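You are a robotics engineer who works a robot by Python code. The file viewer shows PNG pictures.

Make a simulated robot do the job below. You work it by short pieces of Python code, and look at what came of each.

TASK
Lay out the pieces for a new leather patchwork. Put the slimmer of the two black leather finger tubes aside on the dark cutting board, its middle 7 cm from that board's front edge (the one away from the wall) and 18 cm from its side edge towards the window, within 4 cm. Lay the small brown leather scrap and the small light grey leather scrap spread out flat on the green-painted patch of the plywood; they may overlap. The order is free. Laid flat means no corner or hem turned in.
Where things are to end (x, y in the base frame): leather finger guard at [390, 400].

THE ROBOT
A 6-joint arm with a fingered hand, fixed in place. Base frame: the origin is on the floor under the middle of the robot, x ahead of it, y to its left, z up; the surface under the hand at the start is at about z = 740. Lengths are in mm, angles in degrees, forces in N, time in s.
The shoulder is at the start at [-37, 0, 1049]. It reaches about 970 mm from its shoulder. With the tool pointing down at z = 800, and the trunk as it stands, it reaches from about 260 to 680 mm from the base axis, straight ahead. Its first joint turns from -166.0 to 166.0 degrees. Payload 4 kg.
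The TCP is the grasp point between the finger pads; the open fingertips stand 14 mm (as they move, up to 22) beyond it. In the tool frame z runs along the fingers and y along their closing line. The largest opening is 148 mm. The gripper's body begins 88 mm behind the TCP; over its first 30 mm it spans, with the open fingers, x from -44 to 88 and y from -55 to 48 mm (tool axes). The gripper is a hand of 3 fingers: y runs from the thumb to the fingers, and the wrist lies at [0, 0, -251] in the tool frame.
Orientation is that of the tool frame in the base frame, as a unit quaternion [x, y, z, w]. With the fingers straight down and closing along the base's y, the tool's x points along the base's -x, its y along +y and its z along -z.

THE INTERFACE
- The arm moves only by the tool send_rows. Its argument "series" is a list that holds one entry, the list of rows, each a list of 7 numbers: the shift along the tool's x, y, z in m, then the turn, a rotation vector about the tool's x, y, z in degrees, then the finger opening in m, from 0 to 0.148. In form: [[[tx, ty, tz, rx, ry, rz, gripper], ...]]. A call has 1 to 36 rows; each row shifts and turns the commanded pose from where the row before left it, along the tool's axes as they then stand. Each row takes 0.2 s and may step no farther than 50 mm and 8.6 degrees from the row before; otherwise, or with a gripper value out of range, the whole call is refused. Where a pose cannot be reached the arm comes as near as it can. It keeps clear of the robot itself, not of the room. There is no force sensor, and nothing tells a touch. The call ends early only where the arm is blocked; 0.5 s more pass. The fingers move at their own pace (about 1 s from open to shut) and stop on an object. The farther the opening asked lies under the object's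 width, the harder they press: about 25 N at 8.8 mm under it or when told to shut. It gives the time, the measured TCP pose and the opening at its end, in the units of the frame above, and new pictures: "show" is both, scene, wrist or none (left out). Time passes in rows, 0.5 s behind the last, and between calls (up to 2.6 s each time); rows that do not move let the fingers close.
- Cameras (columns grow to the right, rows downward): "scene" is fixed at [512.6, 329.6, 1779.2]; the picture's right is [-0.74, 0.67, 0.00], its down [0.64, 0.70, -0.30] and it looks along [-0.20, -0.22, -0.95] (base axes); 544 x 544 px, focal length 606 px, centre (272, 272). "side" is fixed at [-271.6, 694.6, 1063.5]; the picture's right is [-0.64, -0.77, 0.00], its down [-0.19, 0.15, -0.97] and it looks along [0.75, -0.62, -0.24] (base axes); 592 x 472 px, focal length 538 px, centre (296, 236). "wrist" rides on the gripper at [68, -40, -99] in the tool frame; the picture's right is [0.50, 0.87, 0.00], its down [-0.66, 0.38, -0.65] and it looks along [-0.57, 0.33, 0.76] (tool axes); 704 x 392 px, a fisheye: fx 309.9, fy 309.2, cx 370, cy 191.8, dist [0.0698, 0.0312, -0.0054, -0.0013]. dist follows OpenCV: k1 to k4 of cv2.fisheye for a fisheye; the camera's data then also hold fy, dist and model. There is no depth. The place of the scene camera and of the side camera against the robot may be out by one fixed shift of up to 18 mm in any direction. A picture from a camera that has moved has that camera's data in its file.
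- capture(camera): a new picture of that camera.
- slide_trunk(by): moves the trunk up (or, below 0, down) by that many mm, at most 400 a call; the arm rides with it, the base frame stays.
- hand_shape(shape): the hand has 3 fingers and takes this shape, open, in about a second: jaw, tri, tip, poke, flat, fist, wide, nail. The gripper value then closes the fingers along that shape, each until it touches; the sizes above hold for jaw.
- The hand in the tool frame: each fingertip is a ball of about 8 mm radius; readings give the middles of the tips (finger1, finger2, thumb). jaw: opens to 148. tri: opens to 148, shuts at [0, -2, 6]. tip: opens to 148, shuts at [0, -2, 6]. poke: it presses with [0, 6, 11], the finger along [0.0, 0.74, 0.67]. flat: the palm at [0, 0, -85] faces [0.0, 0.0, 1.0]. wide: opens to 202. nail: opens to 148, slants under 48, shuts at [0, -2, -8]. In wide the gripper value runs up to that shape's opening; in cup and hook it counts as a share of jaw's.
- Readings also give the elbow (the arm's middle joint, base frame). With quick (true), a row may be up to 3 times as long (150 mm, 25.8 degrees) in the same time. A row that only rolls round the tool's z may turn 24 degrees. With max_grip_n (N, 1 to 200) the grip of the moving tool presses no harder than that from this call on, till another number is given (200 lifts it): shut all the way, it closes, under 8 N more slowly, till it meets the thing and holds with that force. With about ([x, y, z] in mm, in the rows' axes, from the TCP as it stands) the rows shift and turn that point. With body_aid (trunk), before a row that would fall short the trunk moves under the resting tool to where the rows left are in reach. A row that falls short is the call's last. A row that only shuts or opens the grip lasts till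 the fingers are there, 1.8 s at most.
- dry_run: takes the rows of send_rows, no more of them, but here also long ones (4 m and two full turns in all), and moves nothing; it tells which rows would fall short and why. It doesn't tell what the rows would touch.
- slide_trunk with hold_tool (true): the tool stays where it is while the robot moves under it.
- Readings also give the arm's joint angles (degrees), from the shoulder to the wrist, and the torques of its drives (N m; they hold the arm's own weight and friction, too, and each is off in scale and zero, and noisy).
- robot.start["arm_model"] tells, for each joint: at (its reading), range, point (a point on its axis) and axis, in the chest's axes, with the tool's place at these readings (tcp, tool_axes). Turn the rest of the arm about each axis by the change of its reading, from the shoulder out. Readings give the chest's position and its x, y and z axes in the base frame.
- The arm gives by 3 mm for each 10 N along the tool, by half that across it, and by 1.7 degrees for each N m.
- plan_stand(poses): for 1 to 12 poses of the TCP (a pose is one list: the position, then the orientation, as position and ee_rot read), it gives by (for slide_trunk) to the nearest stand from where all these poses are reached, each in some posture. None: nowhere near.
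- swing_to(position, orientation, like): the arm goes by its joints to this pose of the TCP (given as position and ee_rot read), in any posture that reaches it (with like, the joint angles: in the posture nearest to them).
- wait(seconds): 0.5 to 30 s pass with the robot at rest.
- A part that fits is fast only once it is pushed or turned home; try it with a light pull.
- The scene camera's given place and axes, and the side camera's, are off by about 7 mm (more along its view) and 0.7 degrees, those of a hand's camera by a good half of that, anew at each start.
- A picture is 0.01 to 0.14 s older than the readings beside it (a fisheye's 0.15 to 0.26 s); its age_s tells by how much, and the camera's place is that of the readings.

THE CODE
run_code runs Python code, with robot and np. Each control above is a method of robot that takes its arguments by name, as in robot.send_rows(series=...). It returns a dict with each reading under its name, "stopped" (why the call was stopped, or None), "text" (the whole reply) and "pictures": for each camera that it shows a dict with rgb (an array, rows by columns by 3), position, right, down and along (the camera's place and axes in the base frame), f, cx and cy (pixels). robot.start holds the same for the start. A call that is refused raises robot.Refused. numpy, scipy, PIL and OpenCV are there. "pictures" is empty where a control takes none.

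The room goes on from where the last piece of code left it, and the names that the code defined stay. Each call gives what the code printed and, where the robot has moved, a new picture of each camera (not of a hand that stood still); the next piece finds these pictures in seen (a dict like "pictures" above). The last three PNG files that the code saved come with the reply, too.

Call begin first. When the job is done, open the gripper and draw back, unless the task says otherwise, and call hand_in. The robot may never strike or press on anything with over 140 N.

Request:
begin()

```text
The code runs in /workdir/runs/start0.
clock: 0.0
position: [468.9, -113.7, 989.1]
ee_rot: [0.0, 1.0, 0.001, 0.0]
finger_gap: 147.9
shape: jaw
fingertips: [[70.4, 40.6, 5.7], [-71.8, 40.4, 6.4], [-0.5, -82.8, 6.3]]
joint angles: [13.6, 15.6, 0.0, 92.6, 2.7, 61.8, -104.7]
joint torques: [-1.62, -15.23, 0.14, -8.24, -0.11, -0.07, -0.3]
elbow: [155.5, -29.8, 1368.6]
trunk travel left (down, up): [-200.0, 117.0]
chest position: [-67.2, 0.0, 1053.6]
chest axes: [[0.9839, 0.0, -0.1789], [0.0, 1.0, 0.0], [0.1789, 0.0, 0.9839]]
at 0 s; pictures: scene, wrist, side
```

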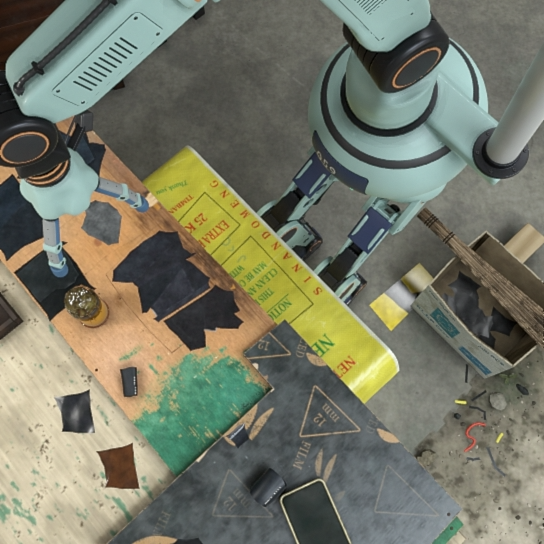

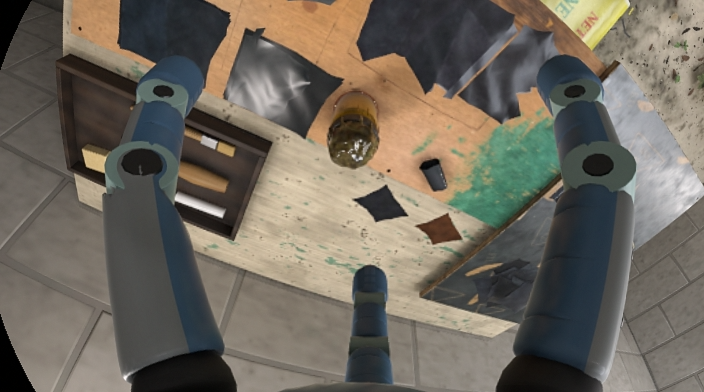

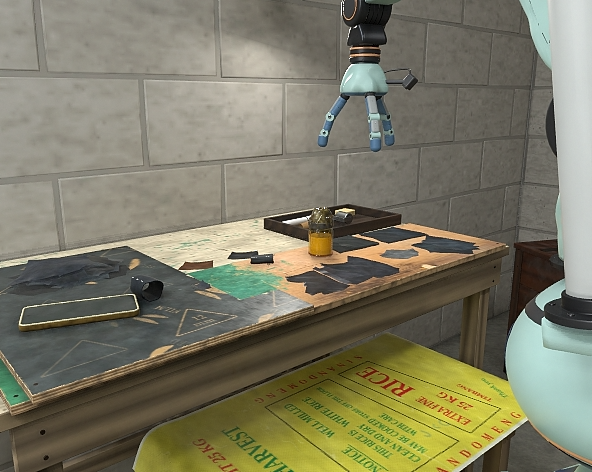

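```python
from PIL import Image
import cv2, json
s=robot.start
print(s.keys())
for k,v in s.items():
    if k not in('pictures','text'): print(k,v)
for c,p in s['pictures'].items():
    print(c,{k:v for k,v in p.items() if k!='rgb'})
def save(p,name,box=None,sc=2):
    im=Image.fromarray(p['rgb'] if isinstance(p,dict) else p)
    if box: im=im.crop(box)
    im=im.resize((int(im.width*sc),int(im.height*sc)),Image.LANCZOS); im.save(name)
save(s['pictures']['scene'],'a.png',(0,130,360,544),3)
save(s['pictures']['side'],'b.png',(0,180,520,400),3)
save(s['pictures']['wrist'],'c.png',None,2)
```

```text
dict_keys(['stopped', 'text', 'clock', 'position', 'ee_rot', 'finger_gap', 'shape', 'fingertips', 'joint angles', 'joint torques', 'elbow', 'trunk travel left (down, up)', 'chest position', 'chest axes', 'pictures', 'arm_model'])
stopped None
clock 0.0
position [468.9, -113.7, 989.1]
ee_rot [0.0, 1.0, 0.001, 0.0]
finger_gap 147.9
shape jaw
fingertips [[70.4, 40.6, 5.7], [-71.8, 40.4, 6.4], [-0.5, -82.8, 6.3]]
joint angles [13.6, 15.6, 0.0, 92.6, 2.7, 61.8, -104.7]
joint torques [-1.62, -15.23, 0.14, -8.24, -0.11, -0.07, -0.3]
elbow [155.5, -29.8, 1368.6]
trunk travel left (down, up) [-200.0, 117.0]
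chest position [-67.2, 0.0, 1053.6]
chest axes [[0.9839, 0.0, -0.1789], [0.0, 1.0, 0.0], [0.1789, 0.0, 0.9839]]
arm_model {'at': [13.63, 15.58, 0.0, 92.58, 2.75, 61.84, -104.72], 'range': [[-164.0, 164.0], [-84.0, 118.0], [0.0, 0.0], [2.0, 147.0], [-164.0, 164.0], [-115.0, 115.0], [-172.0, 172.0]], 'point': [[30.0, 0.0, -167.5], [30.0, 0.0, 0.0], [59.3, -7.1, 108.2], [163.3, -32.3, 350.4], [277.0, -59.9, 352.1], [494.0, -112.5, 278.9], [506.5, -112.5, 210.0]], 'axis': [[0.0, 0.0, -1.0], [0.2357, 0.9718, 0.0], [0.0, 0.0, 0.0], [0.2357, 0.9718, 0.0], [0.9234, -0.224, -0.3116], [0.25, 0.9672, 0.0455], [0.179, 0.0, -0.9838]], 'slides': [False, False, False, False, False, False, False], 'tcp': [538.8, -112.5, 32.2], 'tool_axes': [[-0.9838, 0.0, -0.179], [0.0, 1.0, 0.0], [0.179, 0.0, -0.9838]]}
scene {'position': array([ 512.6,  329.6, 1779.2]), 'right': array([-0.7393,  0.6733,  0.    ]), 'down': array([ 0.6416,  0.7045, -0.3034]), 'along': array([-0.2043, -0.2243, -0.9528]), 'f': 606.3, 'cx': 272.0, 'cy': 272.0, 'age_s': 0.017}
wrist {'position': array([ 401. , -151.3, 1087.4]), 'right': array([-5.009e-01,  8.655e-01, -8.000e-04]), 'down': array([0.6536, 0.3789, 0.6551]), 'along': array([ 0.5673,  0.3276, -0.7556]), 'f': 309.9, 'cx': 370.0, 'cy': 191.8, 'fy': 309.2, 'dist': array([ 0.0698,  0.0312, -0.0054, -0.0013]), 'model': 'fisheye', 'age_s': 0.192}
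side {'position': array([-271.6,  694.6, 1063.5]), 'right': array([-0.6384, -0.7697,  0.    ]), 'down': array([-0.1852,  0.1536, -0.9706]), 'along': array([ 0.7471, -0.6196, -0.2406]), 'f': 537.8, 'cx': 296.0, 'cy': 236.0, 'age_s': 0.04}
at 0 s; pictures: a.png, b.png, c.png
```

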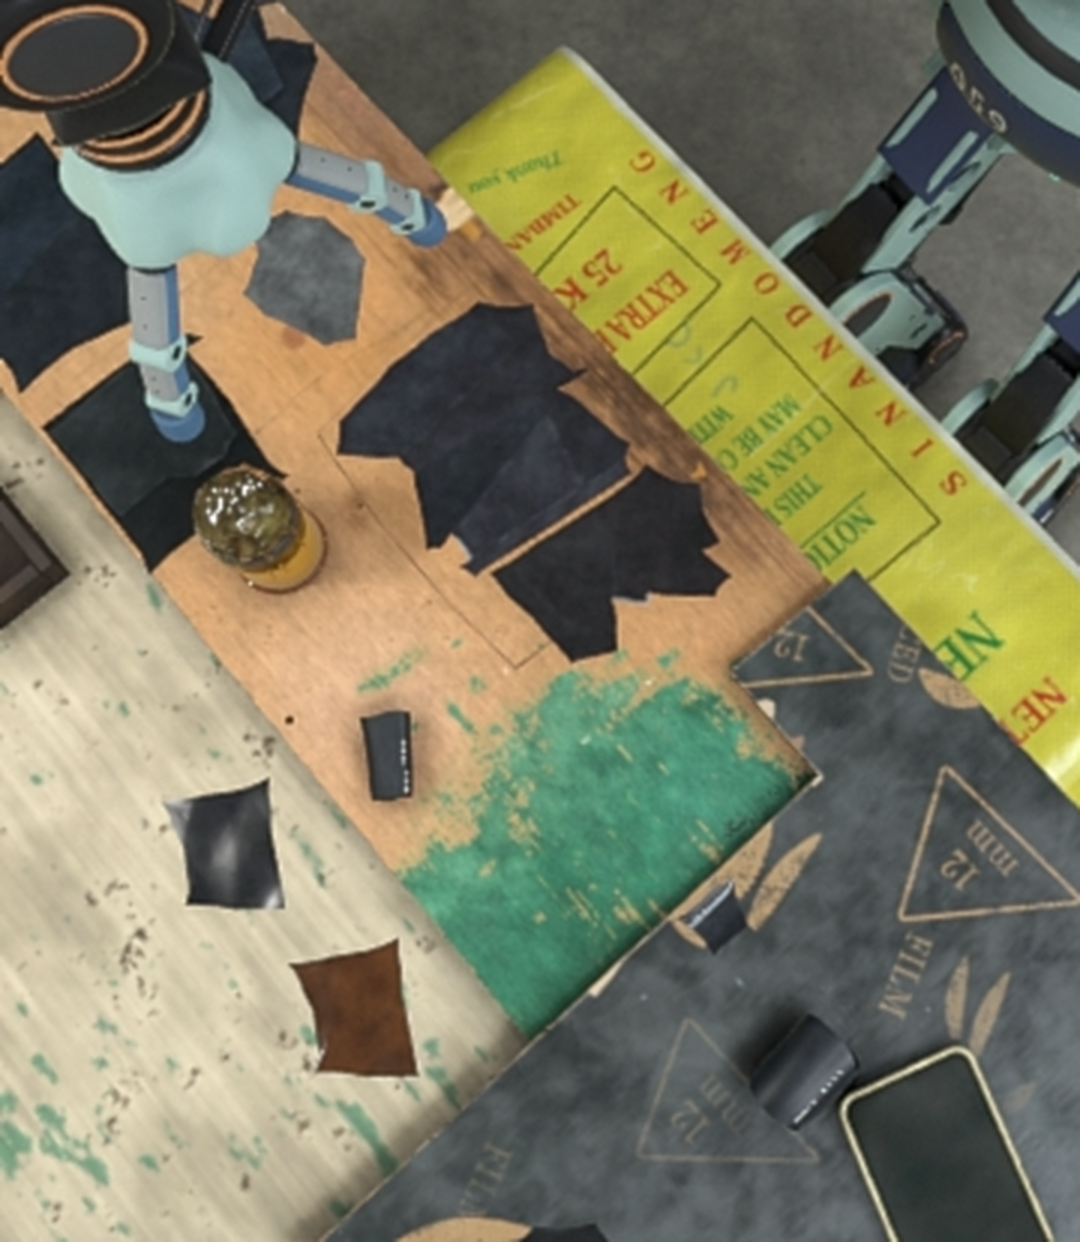

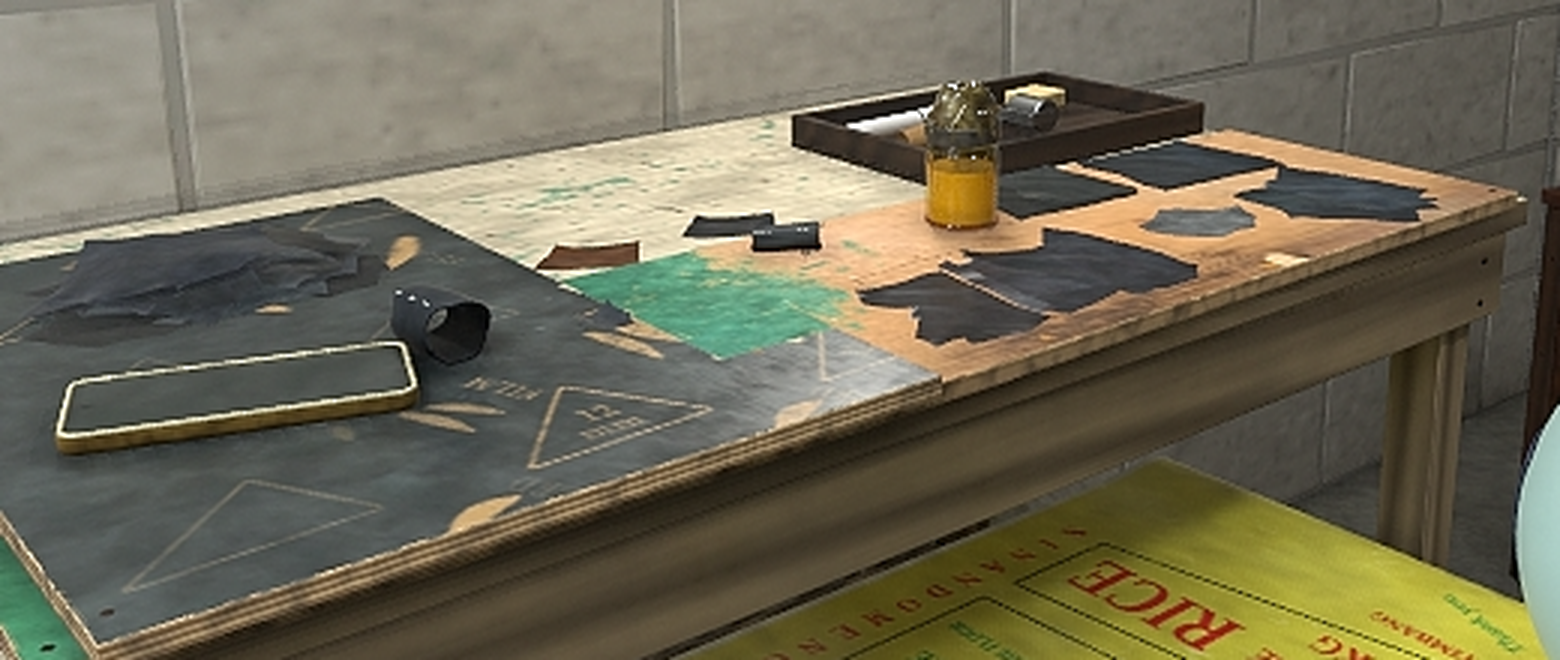

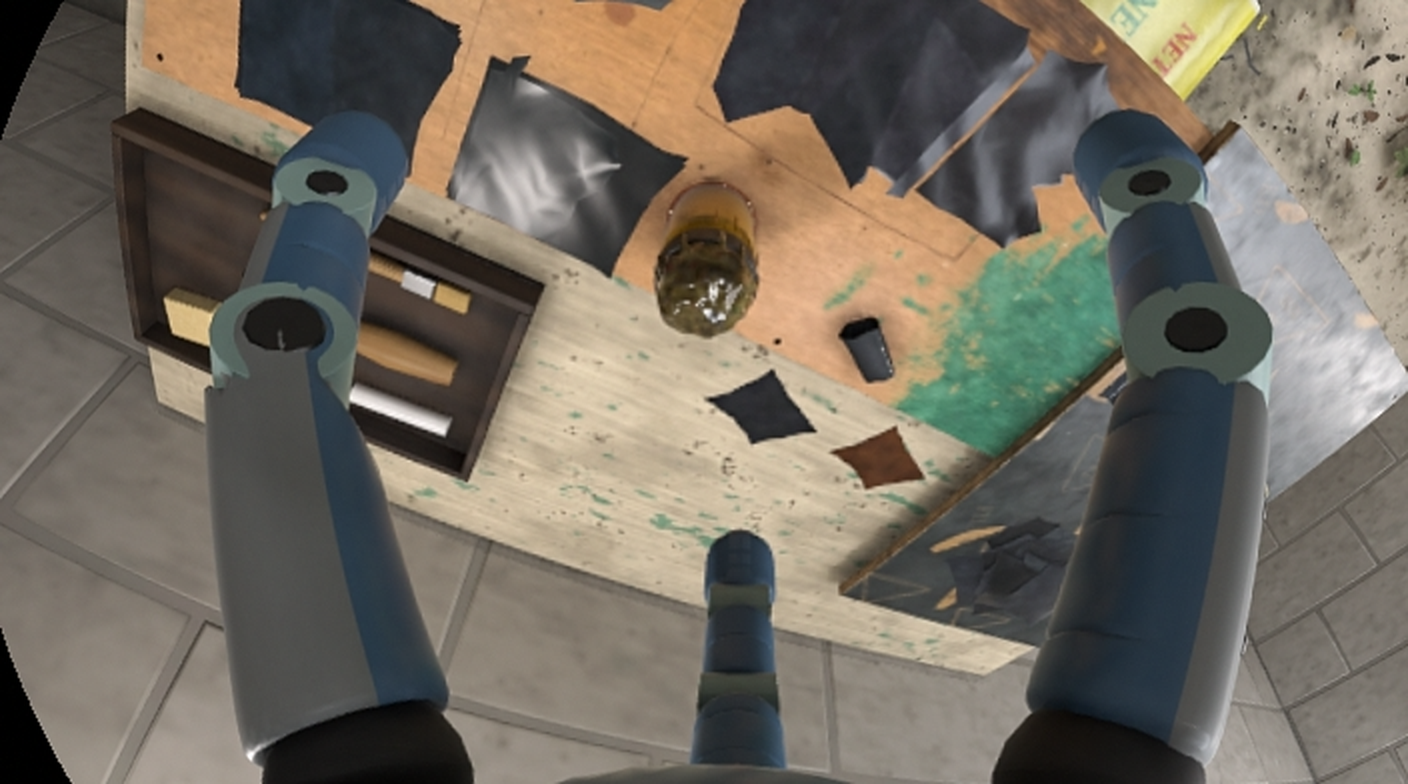

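```python
from scipy.spatial.transform import Rotation as Rot
np.set_printoptions(precision=1,suppress=True)
def ray(p,u,v):
    if p.get('model')=='fisheye':
        K=np.array([[p['f'],0,p['cx']],[0,p['fy'],p['cy']],[0,0,1.]])
        xd=(u-p['cx'])/p['f']; yd=(v-p['cy'])/p['fy']; td=np.hypot(xd,yd); k=p['dist']; t=td
        for i in range(30):
            t=t-(t*(1+k[0]*t**2+k[1]*t**4+k[2]*t**6+k[3]*t**8)-td)/(1+3*k[0]*t**2+5*k[1]*t**4+7*k[2]*t**6+9*k[3]*t**8)
        s=np.sin(t)/max(td,1e-9)
        d=xd*s*np.array(p['right'])+yd*s*np.array(p['down'])+np.cos(t)*np.array(p['along'])
    else:
        d=(u-p['cx'])/p['f']*np.array(p['right'])+(v-p['cy'])/p['f']*np.array(p['down'])+np.array(p['along'])
    return np.array(p['position'],float),d/np.linalg.norm(d)
def onz(p,u,v,z):
    o,d=ray(p,u,v); return o+d*(z-o[2])/d[2]
def proj(p,P):
    P=np.asarray(P,float); D=P-np.array(p['position'])
    x=D@np.array(p['right']);y=D@np.array(p['down']);z=D@np.array(p['along'])
    if p.get('model')=='fisheye':
        r=np.hypot(x,y); t=np.arctan2(r,z);k=p['dist']
        td=t*(1+k[0]*t**2+k[1]*t**4+k[2]*t**6+k[3]*t**8)
        return np.stack([p['cx']+p['f']*td*x/np.maximum(r,1e-9),p['cy']+p['fy']*td*y/np.maximum(r,1e-9)],-1)
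    return np.stack([p['cx']+p['f']*x/z,p['cy']+p['f']*y/z],-1)
def tri(*obs):
    A=np.zeros((3,3));b=np.zeros(3);rs=[]
    for p,u,v in obs:
        o,d=ray(p,u,v);M=np.eye(3)-np.outer(d,d);A+=M;b+=M@o;rs.append((o,M))
    X=np.linalg.solve(A,b)
    return X,[round(float(np.linalg.norm(M@(X-o))),1) for o,M in rs]
def ortho(p,x0,x1,y0,y1,z,res=0.5,name=None,grid=20):
    # picture: up = +x, left = +y
    xs=np.arange(x1,x0,-res);ys=np.arange(y1,y0,-res)
    X,Y=np.meshgrid(xs,ys,indexing='ij');P=np.stack([X,Y,np.full_like(X,z)],-1)
    uv=proj(p,P).astype(np.float32)
    im=cv2.remap(np.ascontiguousarray(p['rgb']),uv[...,0],uv[...,1],cv2.INTER_CUBIC)
    if grid:
        for x in np.arange(np.ceil(x0/grid)*grid,x1,grid):
            r=int((x1-x)/res); cv2.line(im,(0,r),(12,r),(255,255,0),1); cv2.putText(im,str(int(x)),(14,r+4),0,0.4,(255,255,0),1)
            for y in np.arange(np.ceil(y0/grid)*grid,y1,grid):
                cv2.circle(im,(int((y1-y)/res),r),1,(255,0,255),-1)
        for y in np.arange(np.ceil(y0/grid)*grid,y1,grid):
            c=int((y1-y)/res); cv2.line(im,(c,0),(c,12),(255,255,0),1); cv2.putText(im,str(int(y)),(c-12,24),0,0.4,(255,255,0),1)
    if name: Image.fromarray(im).save(name)
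    return im
S0=s['pictures']['scene'];W0=s['pictures']['wrist'];D0=s['pictures']['side']
ortho(S0,250,850,-350,650,740,0.7,'a.png',50)
ortho(W0,250,850,-350,650,740,0.7,'b.png',50)
print(tri((S0,292/3,130+965/3),(W0,833/2,452/2)))
print(tri((S0,398/3,130+940/3),(W0,895/2,427/2)))
print(tri((S0,417/3,130+1076/3),(W0,924/2,477/2)))
print(tri((S0,289/3,130+719/3),(W0,777/2,341/2)))
print(tri((S0,385/3,130+755/3),(W0,867/2,349/2),(D0,786/3,180+237/3)))
print(tri((S0,858/3,130+570/3),(W0,1236/2,122/2),(D0,942/3,180+377/3)))
print(tri((S0,305/3,130+277/3),(D0,1198/3,180+220/3)))
```

```text
(array([711.4, 118.8, 717.3]), [4.3, 4.3])
(array([659.2, 147.7, 717.2]), [4.1, 4.1])
(array([694.9, 212.1, 721.1]), [4.9, 4.9])
(array([629.3,   8.7, 721.3]), [3.5, 3.5])
(array([596.4,  64.4, 743.5]), [5.8, 9.4, 5.6])
(array([323.5, 162.4, 747.5]), [10.3, 12.0, 4.7])
(array([ 456. , -198.6,  743.4]), [2.6, 2.6])
at 0 s; pictures: a.png, b.png
```

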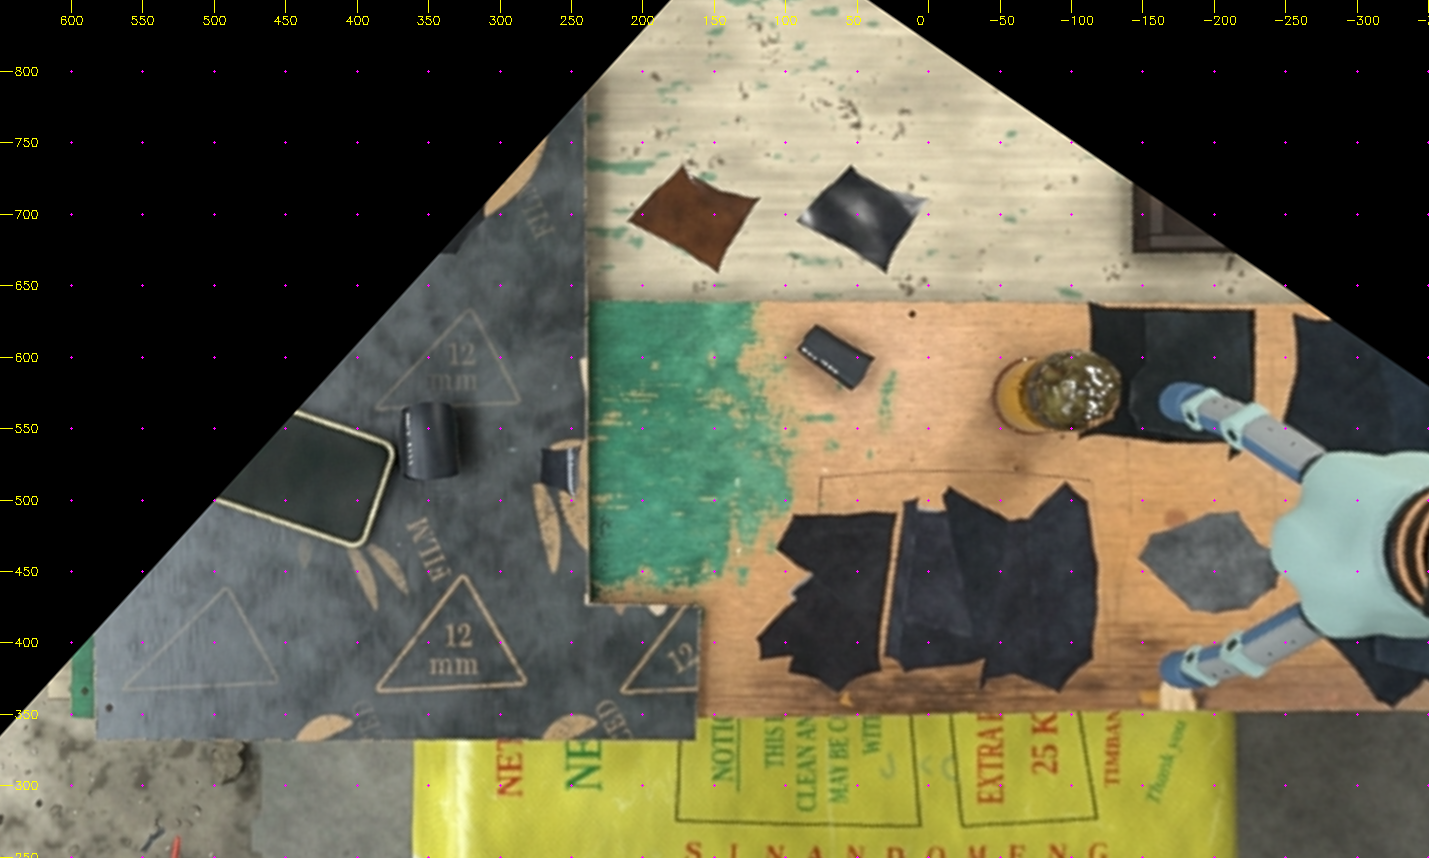

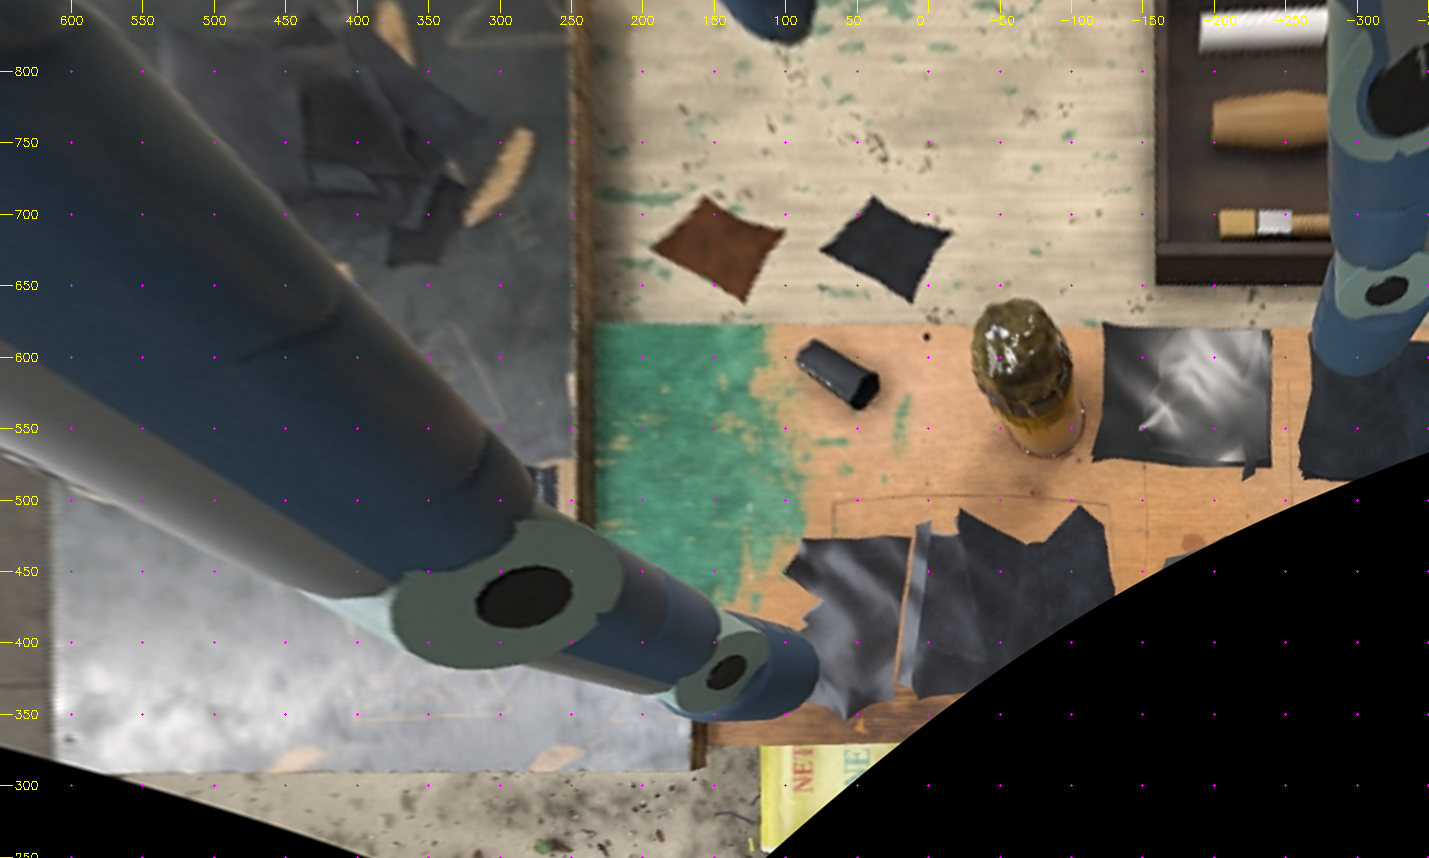

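```python
def Rdown(yaw=0,tilt=None):
    R=Rot.from_euler('z',yaw,degrees=True)*Rot.from_quat([0,1,0,0])
    if tilt is not None: R=Rot.from_rotvec(np.radians(tilt))*R
    return R
class St: pass
st=St(); st.p=np.array(s['position']); st.R=Rot.from_quat(s['ee_rot']); st.g=0.148; st.last=s
def sync(r):
    st.p=np.array(r['position']); st.R=Rot.from_quat(r['ee_rot']); st.last=r
def mkrows(p0,R0,g0,p,R,g,step=30,ang=7,nmin=1):
    dR=(R0.inv()*R).as_rotvec()
    n=max(nmin,int(np.ceil(np.linalg.norm(p-p0)/step)),int(np.ceil(np.degrees(np.linalg.norm(dR))/ang)))
    rows=[];Rc=R0
    for i in range(n):
        t=Rc.inv().apply((p-p0)/n)/1000
        rows.append([*map(float,t),*map(float,np.degrees(dR/n)),float(g0+(g-g0)*(i+1)/n)])
        Rc=Rc*Rot.from_rotvec(dR/n)
    return rows
def rep(r):
    R=Rot.from_quat(r['ee_rot'])
    print('t',r['clock'],'pos',r['position'],'err',np.array(r['position'])-st.p,'rerr',np.degrees((R*st.R.inv()).as_rotvec()),'gap',r['finger_gap'],'stop',r['stopped'])
def go(p=None,R=None,g=None,step=30,ang=7,nmin=1,show=None,ramp=False,quiet=False,**kw):
    p=st.p.copy() if p is None else np.array(p,float); R=st.R if R is None else R; g=st.g if g is None else g
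    rows=mkrows(st.p,st.R,st.g if ramp else g,p,R,g,step,ang,nmin)
    for i in range(0,len(rows),36):
        a=dict(kw)
        if show and i+36>=len(rows): a['show']=show
        r=robot.send_rows(series=[rows[i:i+36]],**a)
        if r['stopped']:
            print('STOPPED',r['text']); sync(r); st.g=g; return r
    st.p=p;st.R=R;st.g=g;st.last=r
    if not quiet: rep(r)
    return r
def dry(p,R):
    rows=mkrows(st.p,st.R,st.g,np.array(p,float),R,st.g,50,8.5)
    return robot.dry_run(series=[rows])['text']
def cap(c='wrist'):
    return robot.capture(camera=c)['pictures'][c]
q=lambda R:[float(x) for x in R.as_quat()]
for yaw in (0,60,-60,90):
    print(yaw,robot.plan_stand(poses=[[690,150,735]+q(Rdown(yaw)),[390,400,760]+q(Rdown(yaw)),[445,-205,745]+q(Rdown(yaw)),[590,62,900]+q(Rdown(yaw))])['text'])
views=[W0]
r=go([480,60,920],Rdown(0),show='wrist');views.append(r['pictures']['wrist']);print(r['text'])
save(views[-1],'a.png')
```

```text
0 by: None
60 by: None
-60 by: None
90 by: None
t 1.9 pos [480.7, 60.9, 918.3] err [ 0.7  0.9 -1.7] rerr [0. 0. 0.] gap 147.9 stop None
clock: 1.9
position: [480.7, 60.9, 918.3]
ee_rot: [0.0, 1.0, 0.0, 0.0]
finger_gap: 147.9
shape: jaw
fingertips: [[70.4, 40.6, 5.7], [-71.8, 40.4, 6.4], [-0.5, -82.8, 6.3]]
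joint angles: [-7.1, 20.5, 0.0, 96.9, -1.8, 52.4, -81.9]
joint torques: [-2.0, -16.72, 0.08, -7.51, -0.07, -0.15, -0.34]
elbow: [185.9, 22.7, 1349.2]
joints allow a turn about the tool's z of: [250.0, -90.0]
trunk travel left (down, up): [-200.0, 117.0]
chest position: [-67.3, -0.1, 1053.6]
chest axes: [[0.9839, 0.0, -0.1788], [0.0, 1.0, 0.0001], [0.1788, -0.0001, 0.9839]]
at 2 s; pictures: scene, wrist, side, a.png
```

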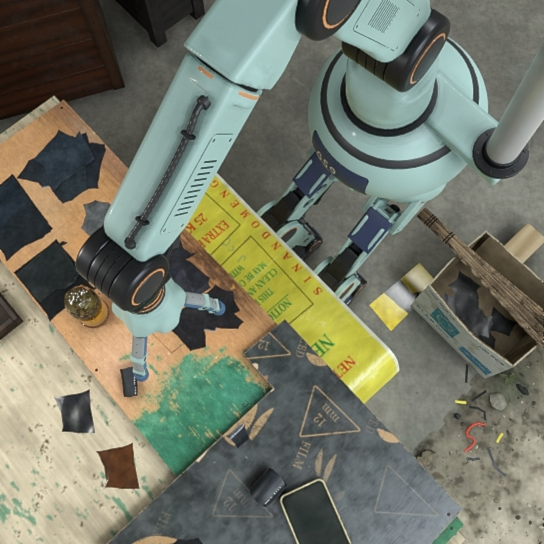

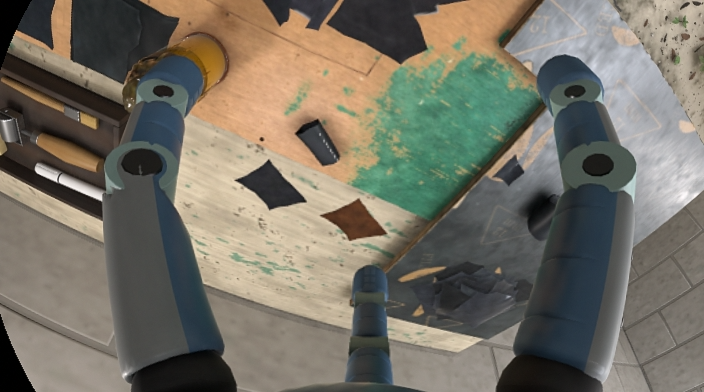

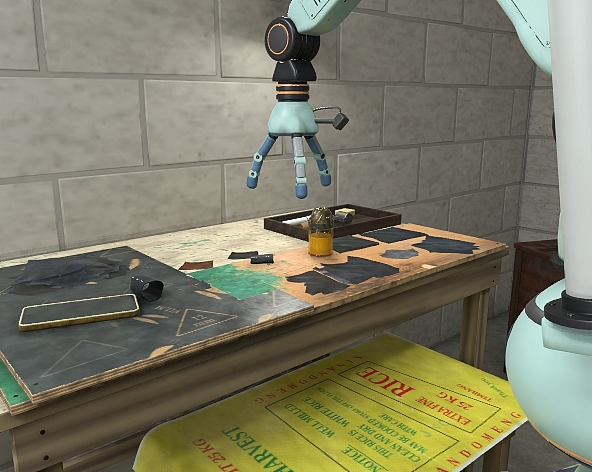

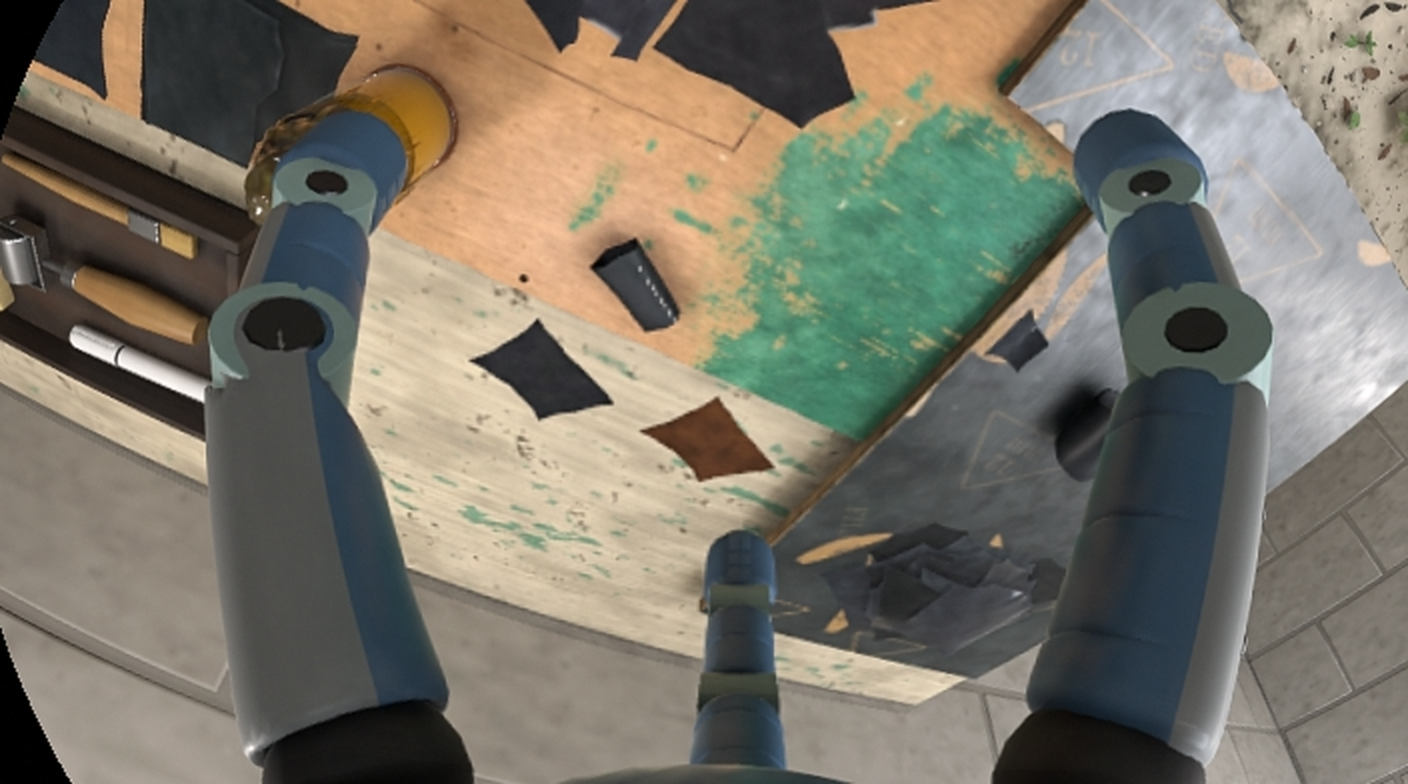

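```python
for P in ([690,150,735],[670,150,745],[650,150,745],[390,400,760],[445,-205,745],[590,62,900],[590,62,750],[530,160,750]):
    print(P,robot.plan_stand(poses=[P+q(Rdown(0))])['text'], '|', dry(P,Rdown(0)))
for t in (10,15,20,30):
    print(t,robot.plan_stand(poses=[[685,150,740]+q(Rdown(0,[0,-t,0]))])['text'], '|', dry([685,150,740],Rdown(0,[0,-t,0])))
```

```text
[690, 150, 735] by: None | would fall short: row 6 (row 6: the arm is stretched; short by 26.0 mm and 0.0 degrees; no clear posture reaches the last pose from here; it does with the tool turned by [21.0, -21.0, 0.0] degrees about the base axes; with body_aid the robot looks for a place from which the rows are in reach)
fingertips at the last pose, as now bent (base frame): [[619.0, 192.0, 729.0], [761.0, 192.0, 729.0], [690.0, 69.0, 729.0]]
[670, 150, 745] by: None | every row is in reach
fingertips at the last pose, as now bent (base frame): [[600.0, 192.0, 738.0], [742.0, 192.0, 738.0], [671.0, 69.0, 739.0]]
[650, 150, 745] by: None | every row is in reach
fingertips at the last pose, as now bent (base frame): [[579.0, 192.0, 738.0], [721.0, 192.0, 738.0], [650.0, 69.0, 739.0]]
[390, 400, 760] by: 0.0 | every row is in reach
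fingertips at the last pose, as now bent (base frame): [[320.0, 442.0, 753.0], [462.0, 442.0, 753.0], [391.0, 319.0, 753.0]]
[445, -205, 745] by: 0.0 | every row is in reach
fingertips at the last pose, as now bent (base frame): [[374.0, -164.0, 739.0], [516.0, -164.0, 739.0], [445.0, -287.0, 740.0]]
[590, 62, 900] by: 100.0 | every row is in reach
fingertips at the last pose, as now bent (base frame): [[519.0, 104.0, 894.0], [661.0, 104.0, 894.0], [590.0, -19.0, 894.0]]
[590, 62, 750] by: 0.0 | every row is in reach
fingertips at the last pose, as now bent (base frame): [[519.0, 104.0, 744.0], [661.0, 104.0, 744.0], [590.0, -19.0, 744.0]]
[530, 160, 750] by: 0.0 | every row is in reach
fingertips at the last pose, as now bent (base frame): [[459.0, 202.0, 743.0], [601.0, 202.0, 743.0], [530.0, 79.0, 744.0]]
10 by: -200.0 | every row is in reach
fingertips at the last pose, as now bent (base frame): [[617.0, 192.0, 721.0], [757.0, 192.0, 746.0], [687.0, 69.0, 734.0]]
15 by: -200.0 | every row is in reach
fingertips at the last pose, as now bent (base frame): [[618.0, 192.0, 715.0], [756.0, 192.0, 752.0], [687.0, 69.0, 734.0]]
20 by: -200.0 | every row is in reach
fingertips at the last pose, as now bent (base frame): [[621.0, 191.0, 709.0], [754.0, 192.0, 758.0], [687.0, 69.0, 734.0]]
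30 by: -200.0 | every row is in reach
fingertips at the last pose, as now bent (base frame): [[627.0, 191.0, 699.0], [750.0, 192.0, 770.0], [688.0, 69.0, 734.0]]
at 2 s; pictures: scene, wrist, side
```

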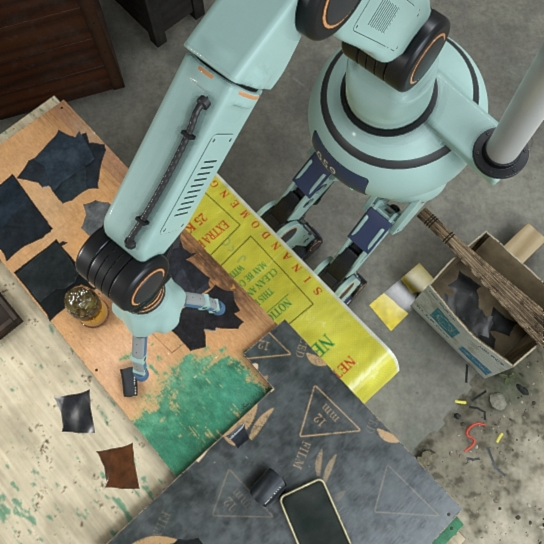

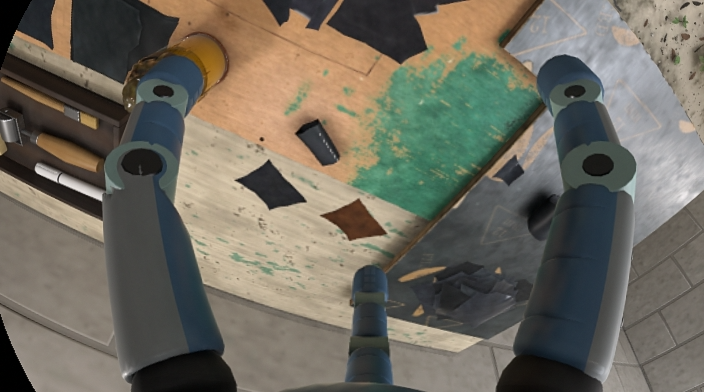

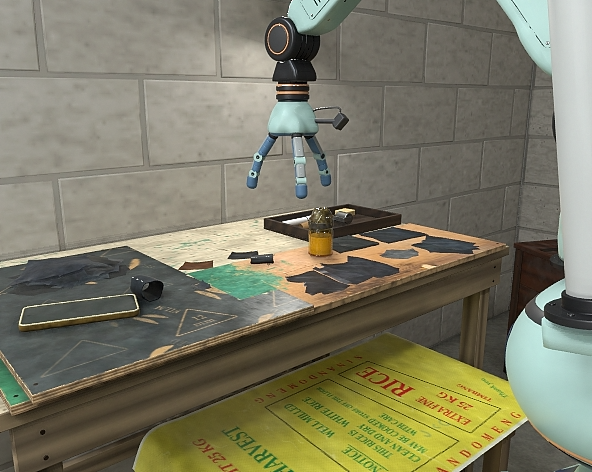

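```python
for P,yaw in (([560,150,880],0),([560,150,880],-60),([520,140,860],-130),([450,300,890],-90),([400,330,880],0),([430,100,860],0)):
    r=go(P,Rdown(yaw),show='wrist',ang=8); views.append(r['pictures']['wrist'])
def mosaic(ps,name,cols=2):
    ims=[p['rgb'] if isinstance(p,dict) else p for p in ps]
    while len(ims)%cols: ims.append(np.zeros_like(ims[0]))
    Image.fromarray(np.vstack([np.hstack(ims[i:i+cols]) for i in range(0,len(ims),cols)])).save(name)
mosaic(views[2:],'a.png')
```

```text
t 3.4 pos [561.0, 149.9, 878.5] err [ 1.  -0.1 -1.5] rerr [0.  0.1 0. ] gap 147.9 stop None
t 5.4 pos [561.5, 150.4, 878.8] err [ 1.5  0.4 -1.2] rerr [-0.2  0.1 -0.3] gap 147.9 stop None
t 7.5 pos [520.6, 141.6, 859.3] err [ 0.6  1.6 -0.7] rerr [-0.2  0.1 -0. ] gap 147.9 stop None
t 9.2 pos [449.5, 297.4, 889.5] err [-0.5 -2.6 -0.5] rerr [-0.2 -0.1  0.2] gap 147.9 stop None
t 12.1 pos [400.4, 331.2, 879.7] err [ 0.4  1.2 -0.3] rerr [-0.1 -0.1  0.1] gap 147.9 stop None
t 14.0 pos [431.6, 99.5, 859.9] err [ 1.6 -0.5 -0.1] rerr [ 0.1  0.  -0.2] gap 147.9 stop None
at 14 s; pictures: scene, wrist, side, a.png
```

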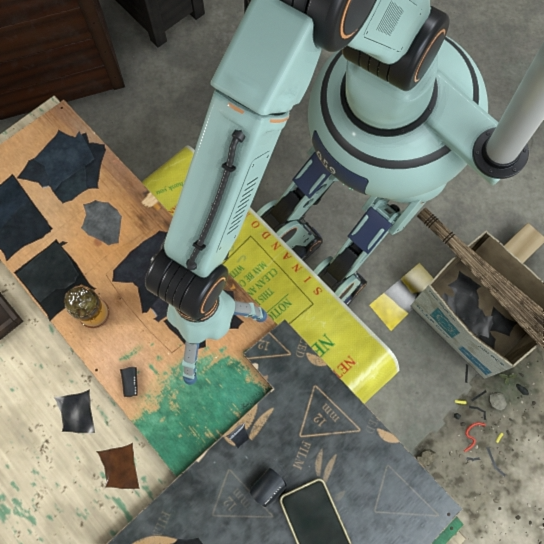

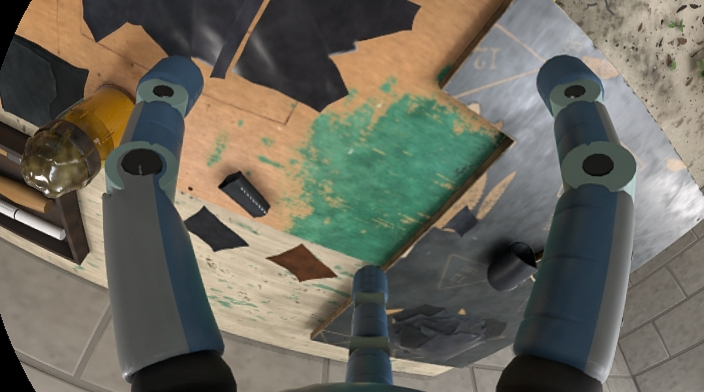

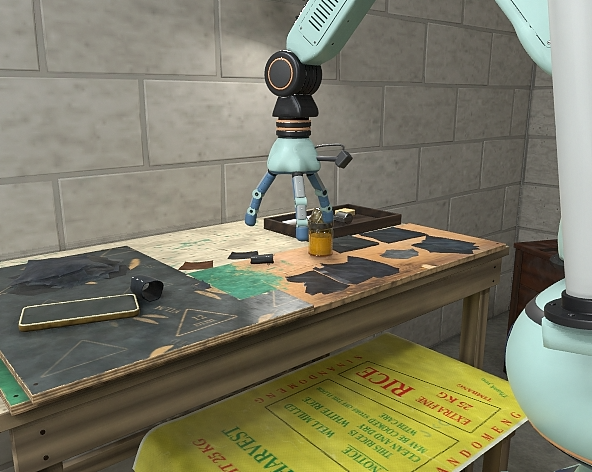

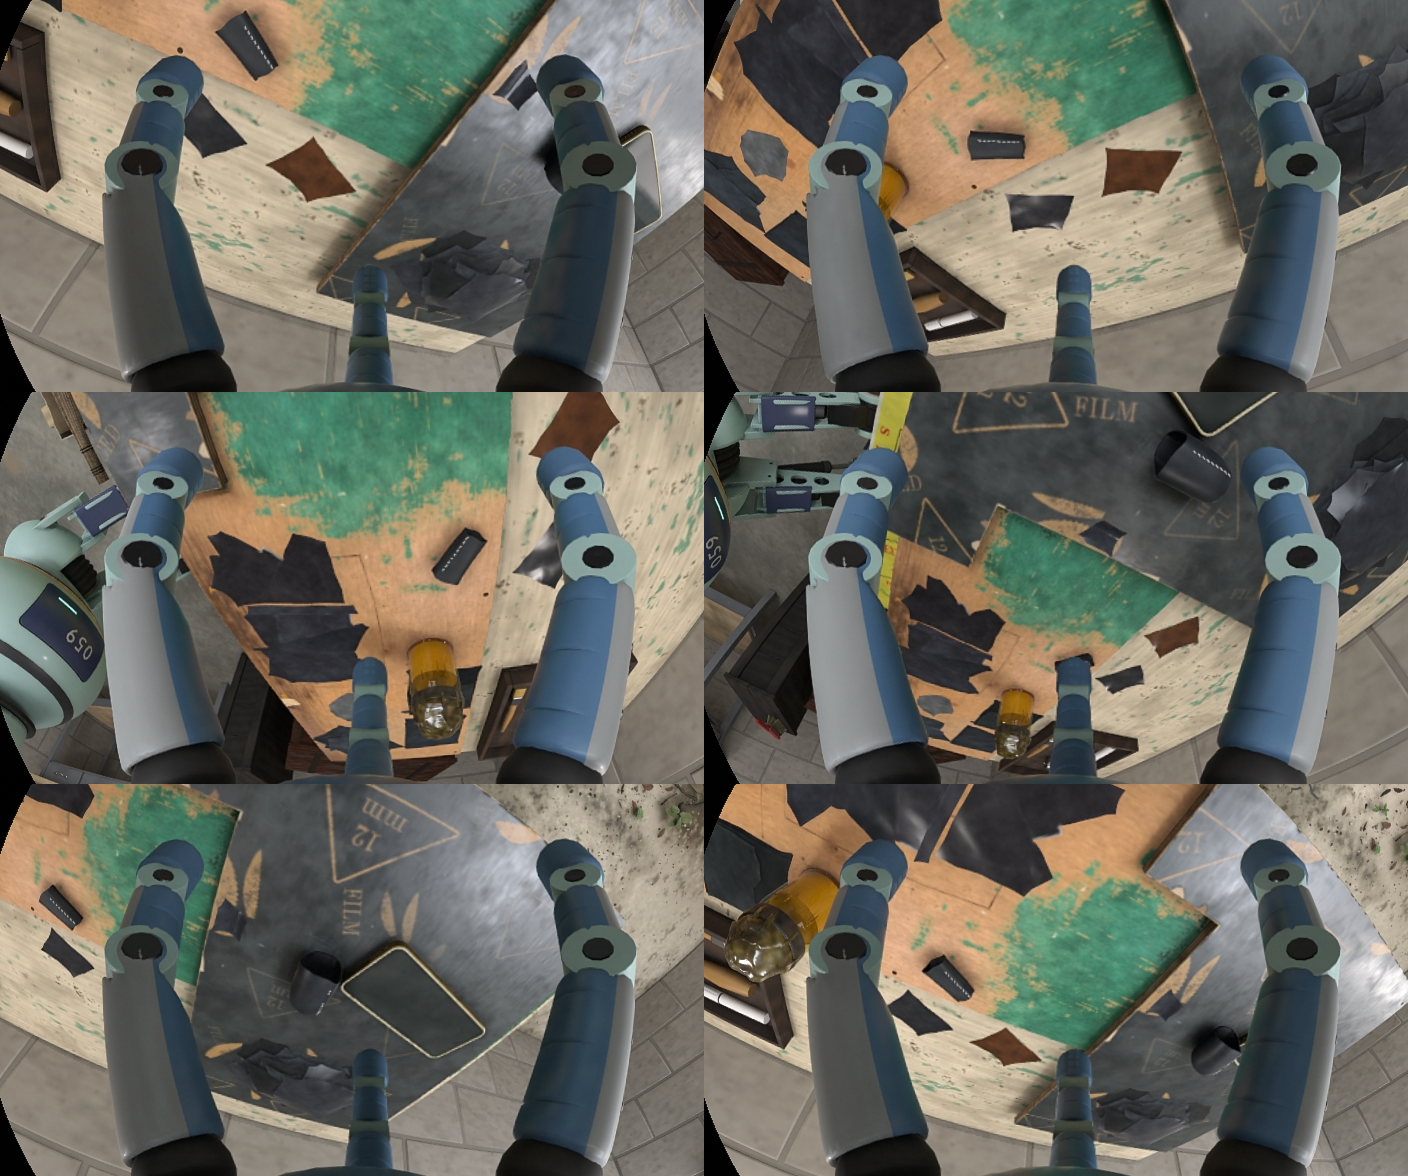

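```python
from scipy.optimize import least_squares
from scipy.sparse import lil_matrix
fmask=np.ones((392,704),np.uint8)*255
cv2.fillPoly(fmask,[np.array([[128,50],[212,45],[212,100],[190,200],[245,392],[110,392],[95,170],[125,120]]),np.array([[530,45],[612,50],[645,170],[640,392],[490,392],[550,200]]),np.array([[343,258],[395,258],[400,392],[340,392]])],0)
def feats(p,mask=None,z=740,x0=300,x1=850,y0=-320,y1=600,res=0.6):
    xs=np.arange(x1,x0,-res);ys=np.arange(y1,y0,-res)
    X,Y=np.meshgrid(xs,ys,indexing='ij');P=np.stack([X,Y,np.full_like(X,z)],-1)
    uv=proj(p,P).astype(np.float32)
    im=cv2.remap(np.ascontiguousarray(p['rgb']),uv[...,0],uv[...,1],cv2.INTER_CUBIC)
    m=cv2.remap(mask if mask is not None else np.ones(p['rgb'].shape[:2],np.uint8)*255,uv[...,0],uv[...,1],cv2.INTER_NEAREST)
    if mask is not None: m[np.linalg.norm(P-p['position'],axis=-1)>480]=0
    m=cv2.erode(m,np.ones((15,15),np.uint8))
    g=cv2.createCLAHE(2.0,(12,12)).apply(im[...,0].copy())
    kp,de=cv2.SIFT_create(contrastThreshold=0.02).detectAndCompute(g,m)
    pts=np.array([k.pt for k in kp]); W=np.stack([x1-pts[:,1]*res,y1-pts[:,0]*res,np.full(len(pts),z)],-1)
    return W,proj(p,W),de
cams=views+[S0]
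F=[feats(p,fmask if p.get('model') else None) for p in cams]
M=[]
bf=cv2.BFMatcher()
for i in range(len(cams)):
    for j in range(i+1,len(cams)):
        n=0
        for a,b in bf.knnMatch(F[i][2],F[j][2],k=2):
            if a.distance<0.75*b.distance and np.linalg.norm(F[i][0][a.queryIdx]-F[j][0][a.trainIdx])<35:
                M.append((i,j,F[i][1][a.queryIdx],F[j][1][a.trainIdx]));n+=1
        print(i,j,n,end='; ')
def corr(p,c):
    A=np.stack([p['right'],p['down'],p['along']],1); U,_,Vt=np.linalg.svd(A);A=U@Vt
    B=A@Rot.from_rotvec(np.radians(c[3:6])).as_matrix()
    o=dict(p);o['position']=np.array(p['position'])+A@c[:3];o['right'],o['down'],o['along']=B.T;return o
def camdirs(p,uv):
    A=np.stack([p['right'],p['down'],p['along']],1)
    return np.linalg.solve(A,ray(p,*uv)[1])
I=np.array([m[0] for m in M]);J=np.array([m[1] for m in M])
DI=np.array([camdirs(cams[m[0]],m[2]) for m in M]);DJ=np.array([camdirs(cams[m[1]],m[3]) for m in M])
nv=len(views)
def solve(x):
    cs=[corr(cams[k],x[:6]+x[12+6*k:18+6*k]) for k in range(nv)]+[corr(S0,x[6:12])]
    O=np.array([c['position'] for c in cs]);A=np.array([np.stack([c['right'],c['down'],c['along']],1) for c in cs])
    a=np.einsum('nij,nj->ni',A[I],DI);b=np.einsum('nij,nj->ni',A[J],DJ);w=O[J]-O[I]
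    n=np.cross(a,b);nn=np.linalg.norm(n,axis=1)
    t1=np.einsum('ni,ni->n',np.cross(w,b),n)/nn**2;t2=np.einsum('ni,ni->n',np.cross(w,a),n)/nn**2
    X=(O[I]+a*t1[:,None]+O[J]+b*t2[:,None])/2
    return np.einsum('ni,ni->n',w,n)/nn,X,nn
def res(x):
    e,X,nn=solve(x)
    e=e/0.5; e=np.sign(e)*np.sqrt(np.log1p(e**2))
    return np.r_[e,x[:3]/4,x[3:6]/0.4,x[6:9]/12,x[9:12]/0.7,(x[12:].reshape(-1,6)/[0.7,0.7,0.7,0.15,0.15,0.15]).ravel()]
x=np.zeros(12+6*nv)
def res0(x):
    e,X,nn=solve(x); e=e/4; e=np.sign(e)*np.sqrt(np.log1p(e**2))*2
    return np.r_[e,res(x)[len(e):]]
x=least_squares(res0,x).x;x=least_squares(res,x).x
np.set_printoptions(precision=2);print();print(x.reshape(-1,6))
e,X,nn=solve(x);ok=(abs(e)<0.8)&(nn>0.25);print(ok.sum(),len(e),np.median(abs(e)))
for nm,sel in dict(ply=(X[:,0]<615)&(X[:,0]>430)&(X[:,1]<220)&(X[:,1]>-20),table=(X[:,0]>640)&(X[:,1]<220)&(X[:,1]>-120),board=(X[:,1]>250)&(X[:,0]<520),plyR=(X[:,0]<615)&(X[:,1]<-100)).items():
    z=X[ok&sel,2]; print(nm,len(z),np.percentile(z,[25,50,75]) if len(z) else None)
CW=x[:6].copy();CS=x[6:12].copy()
```

```text
0 1 210; 0 2 53; 0 3 136; 0 4 143; 0 5 105; 0 6 99; 0 7 136; 0 8 246; 1 2 447; 1 3 587; 1 4 630; 1 5 304; 1 6 226; 1 7 799; 1 8 712; 2 3 702; 2 4 413; 2 5 173; 2 6 63; 2 7 345; 2 8 451; 3 4 669; 3 5 210; 3 6 138; 3 7 435; 3 8 678; 4 5 265; 4 6 225; 4 7 529; 4 8 616; 5 6 274; 5 7 322; 5 8 449; 6 7 239; 6 8 277; 7 8 424; 
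[[  0.66   2.15   3.76   0.09  -0.09  -0.49]
 [  1.33 -20.66   2.94  -0.17   0.06  -0.3 ]
 [  0.23   0.82   1.32   0.03  -0.17   0.13]
 [ -0.49  -0.49   0.15   0.15  -0.22   0.09]
 [ -0.98  -0.28  -1.06   0.09  -0.09   0.19]
 [ -1.65  -2.38  -0.03  -0.11   0.75  -0.78]
 [  0.55   0.15  -1.42  -0.06   0.84  -0.84]
 [  0.41   1.95   0.39  -0.01  -0.61   0.54]
 [ -1.74  -0.89  -0.     0.01  -0.45   0.64]
 [  3.7    1.17   0.78  -0.08  -0.06  -0.04]]
10184 12730 0.1550899394224359
ply 6691 [739.82 740.06 740.3 ]
table 2094 [728.02 728.35 728.71]
board 250 [751.43 751.73 752.03]
plyR 147 [740.05 740.33 740.83]
at 14 s; pictures: none, as the robot has not moved
```

```python
cs=[corr(cams[k],x[:6]+x[12+6*k:18+6*k]) for k in range(nv)]
cw=lambda p:corr(p,CW)
csn=lambda p:corr(p,CS)
ortho(csn(S0),300,780,-320,620,740,0.65,'a.png',50)
ims=[ortho(cs[k],550,640,10,110,751,0.25,None,20) for k in (1,2,3,4,7,5)]
mosaic(ims,'b.png',3)
ims=[ortho(cs[k],620,740,90,250,729,0.25,None,20) for k in (2,3)]
mosaic(ims,'c.png',2)
```

```text
at 14 s; pictures: a.png, b.png, c.png
```

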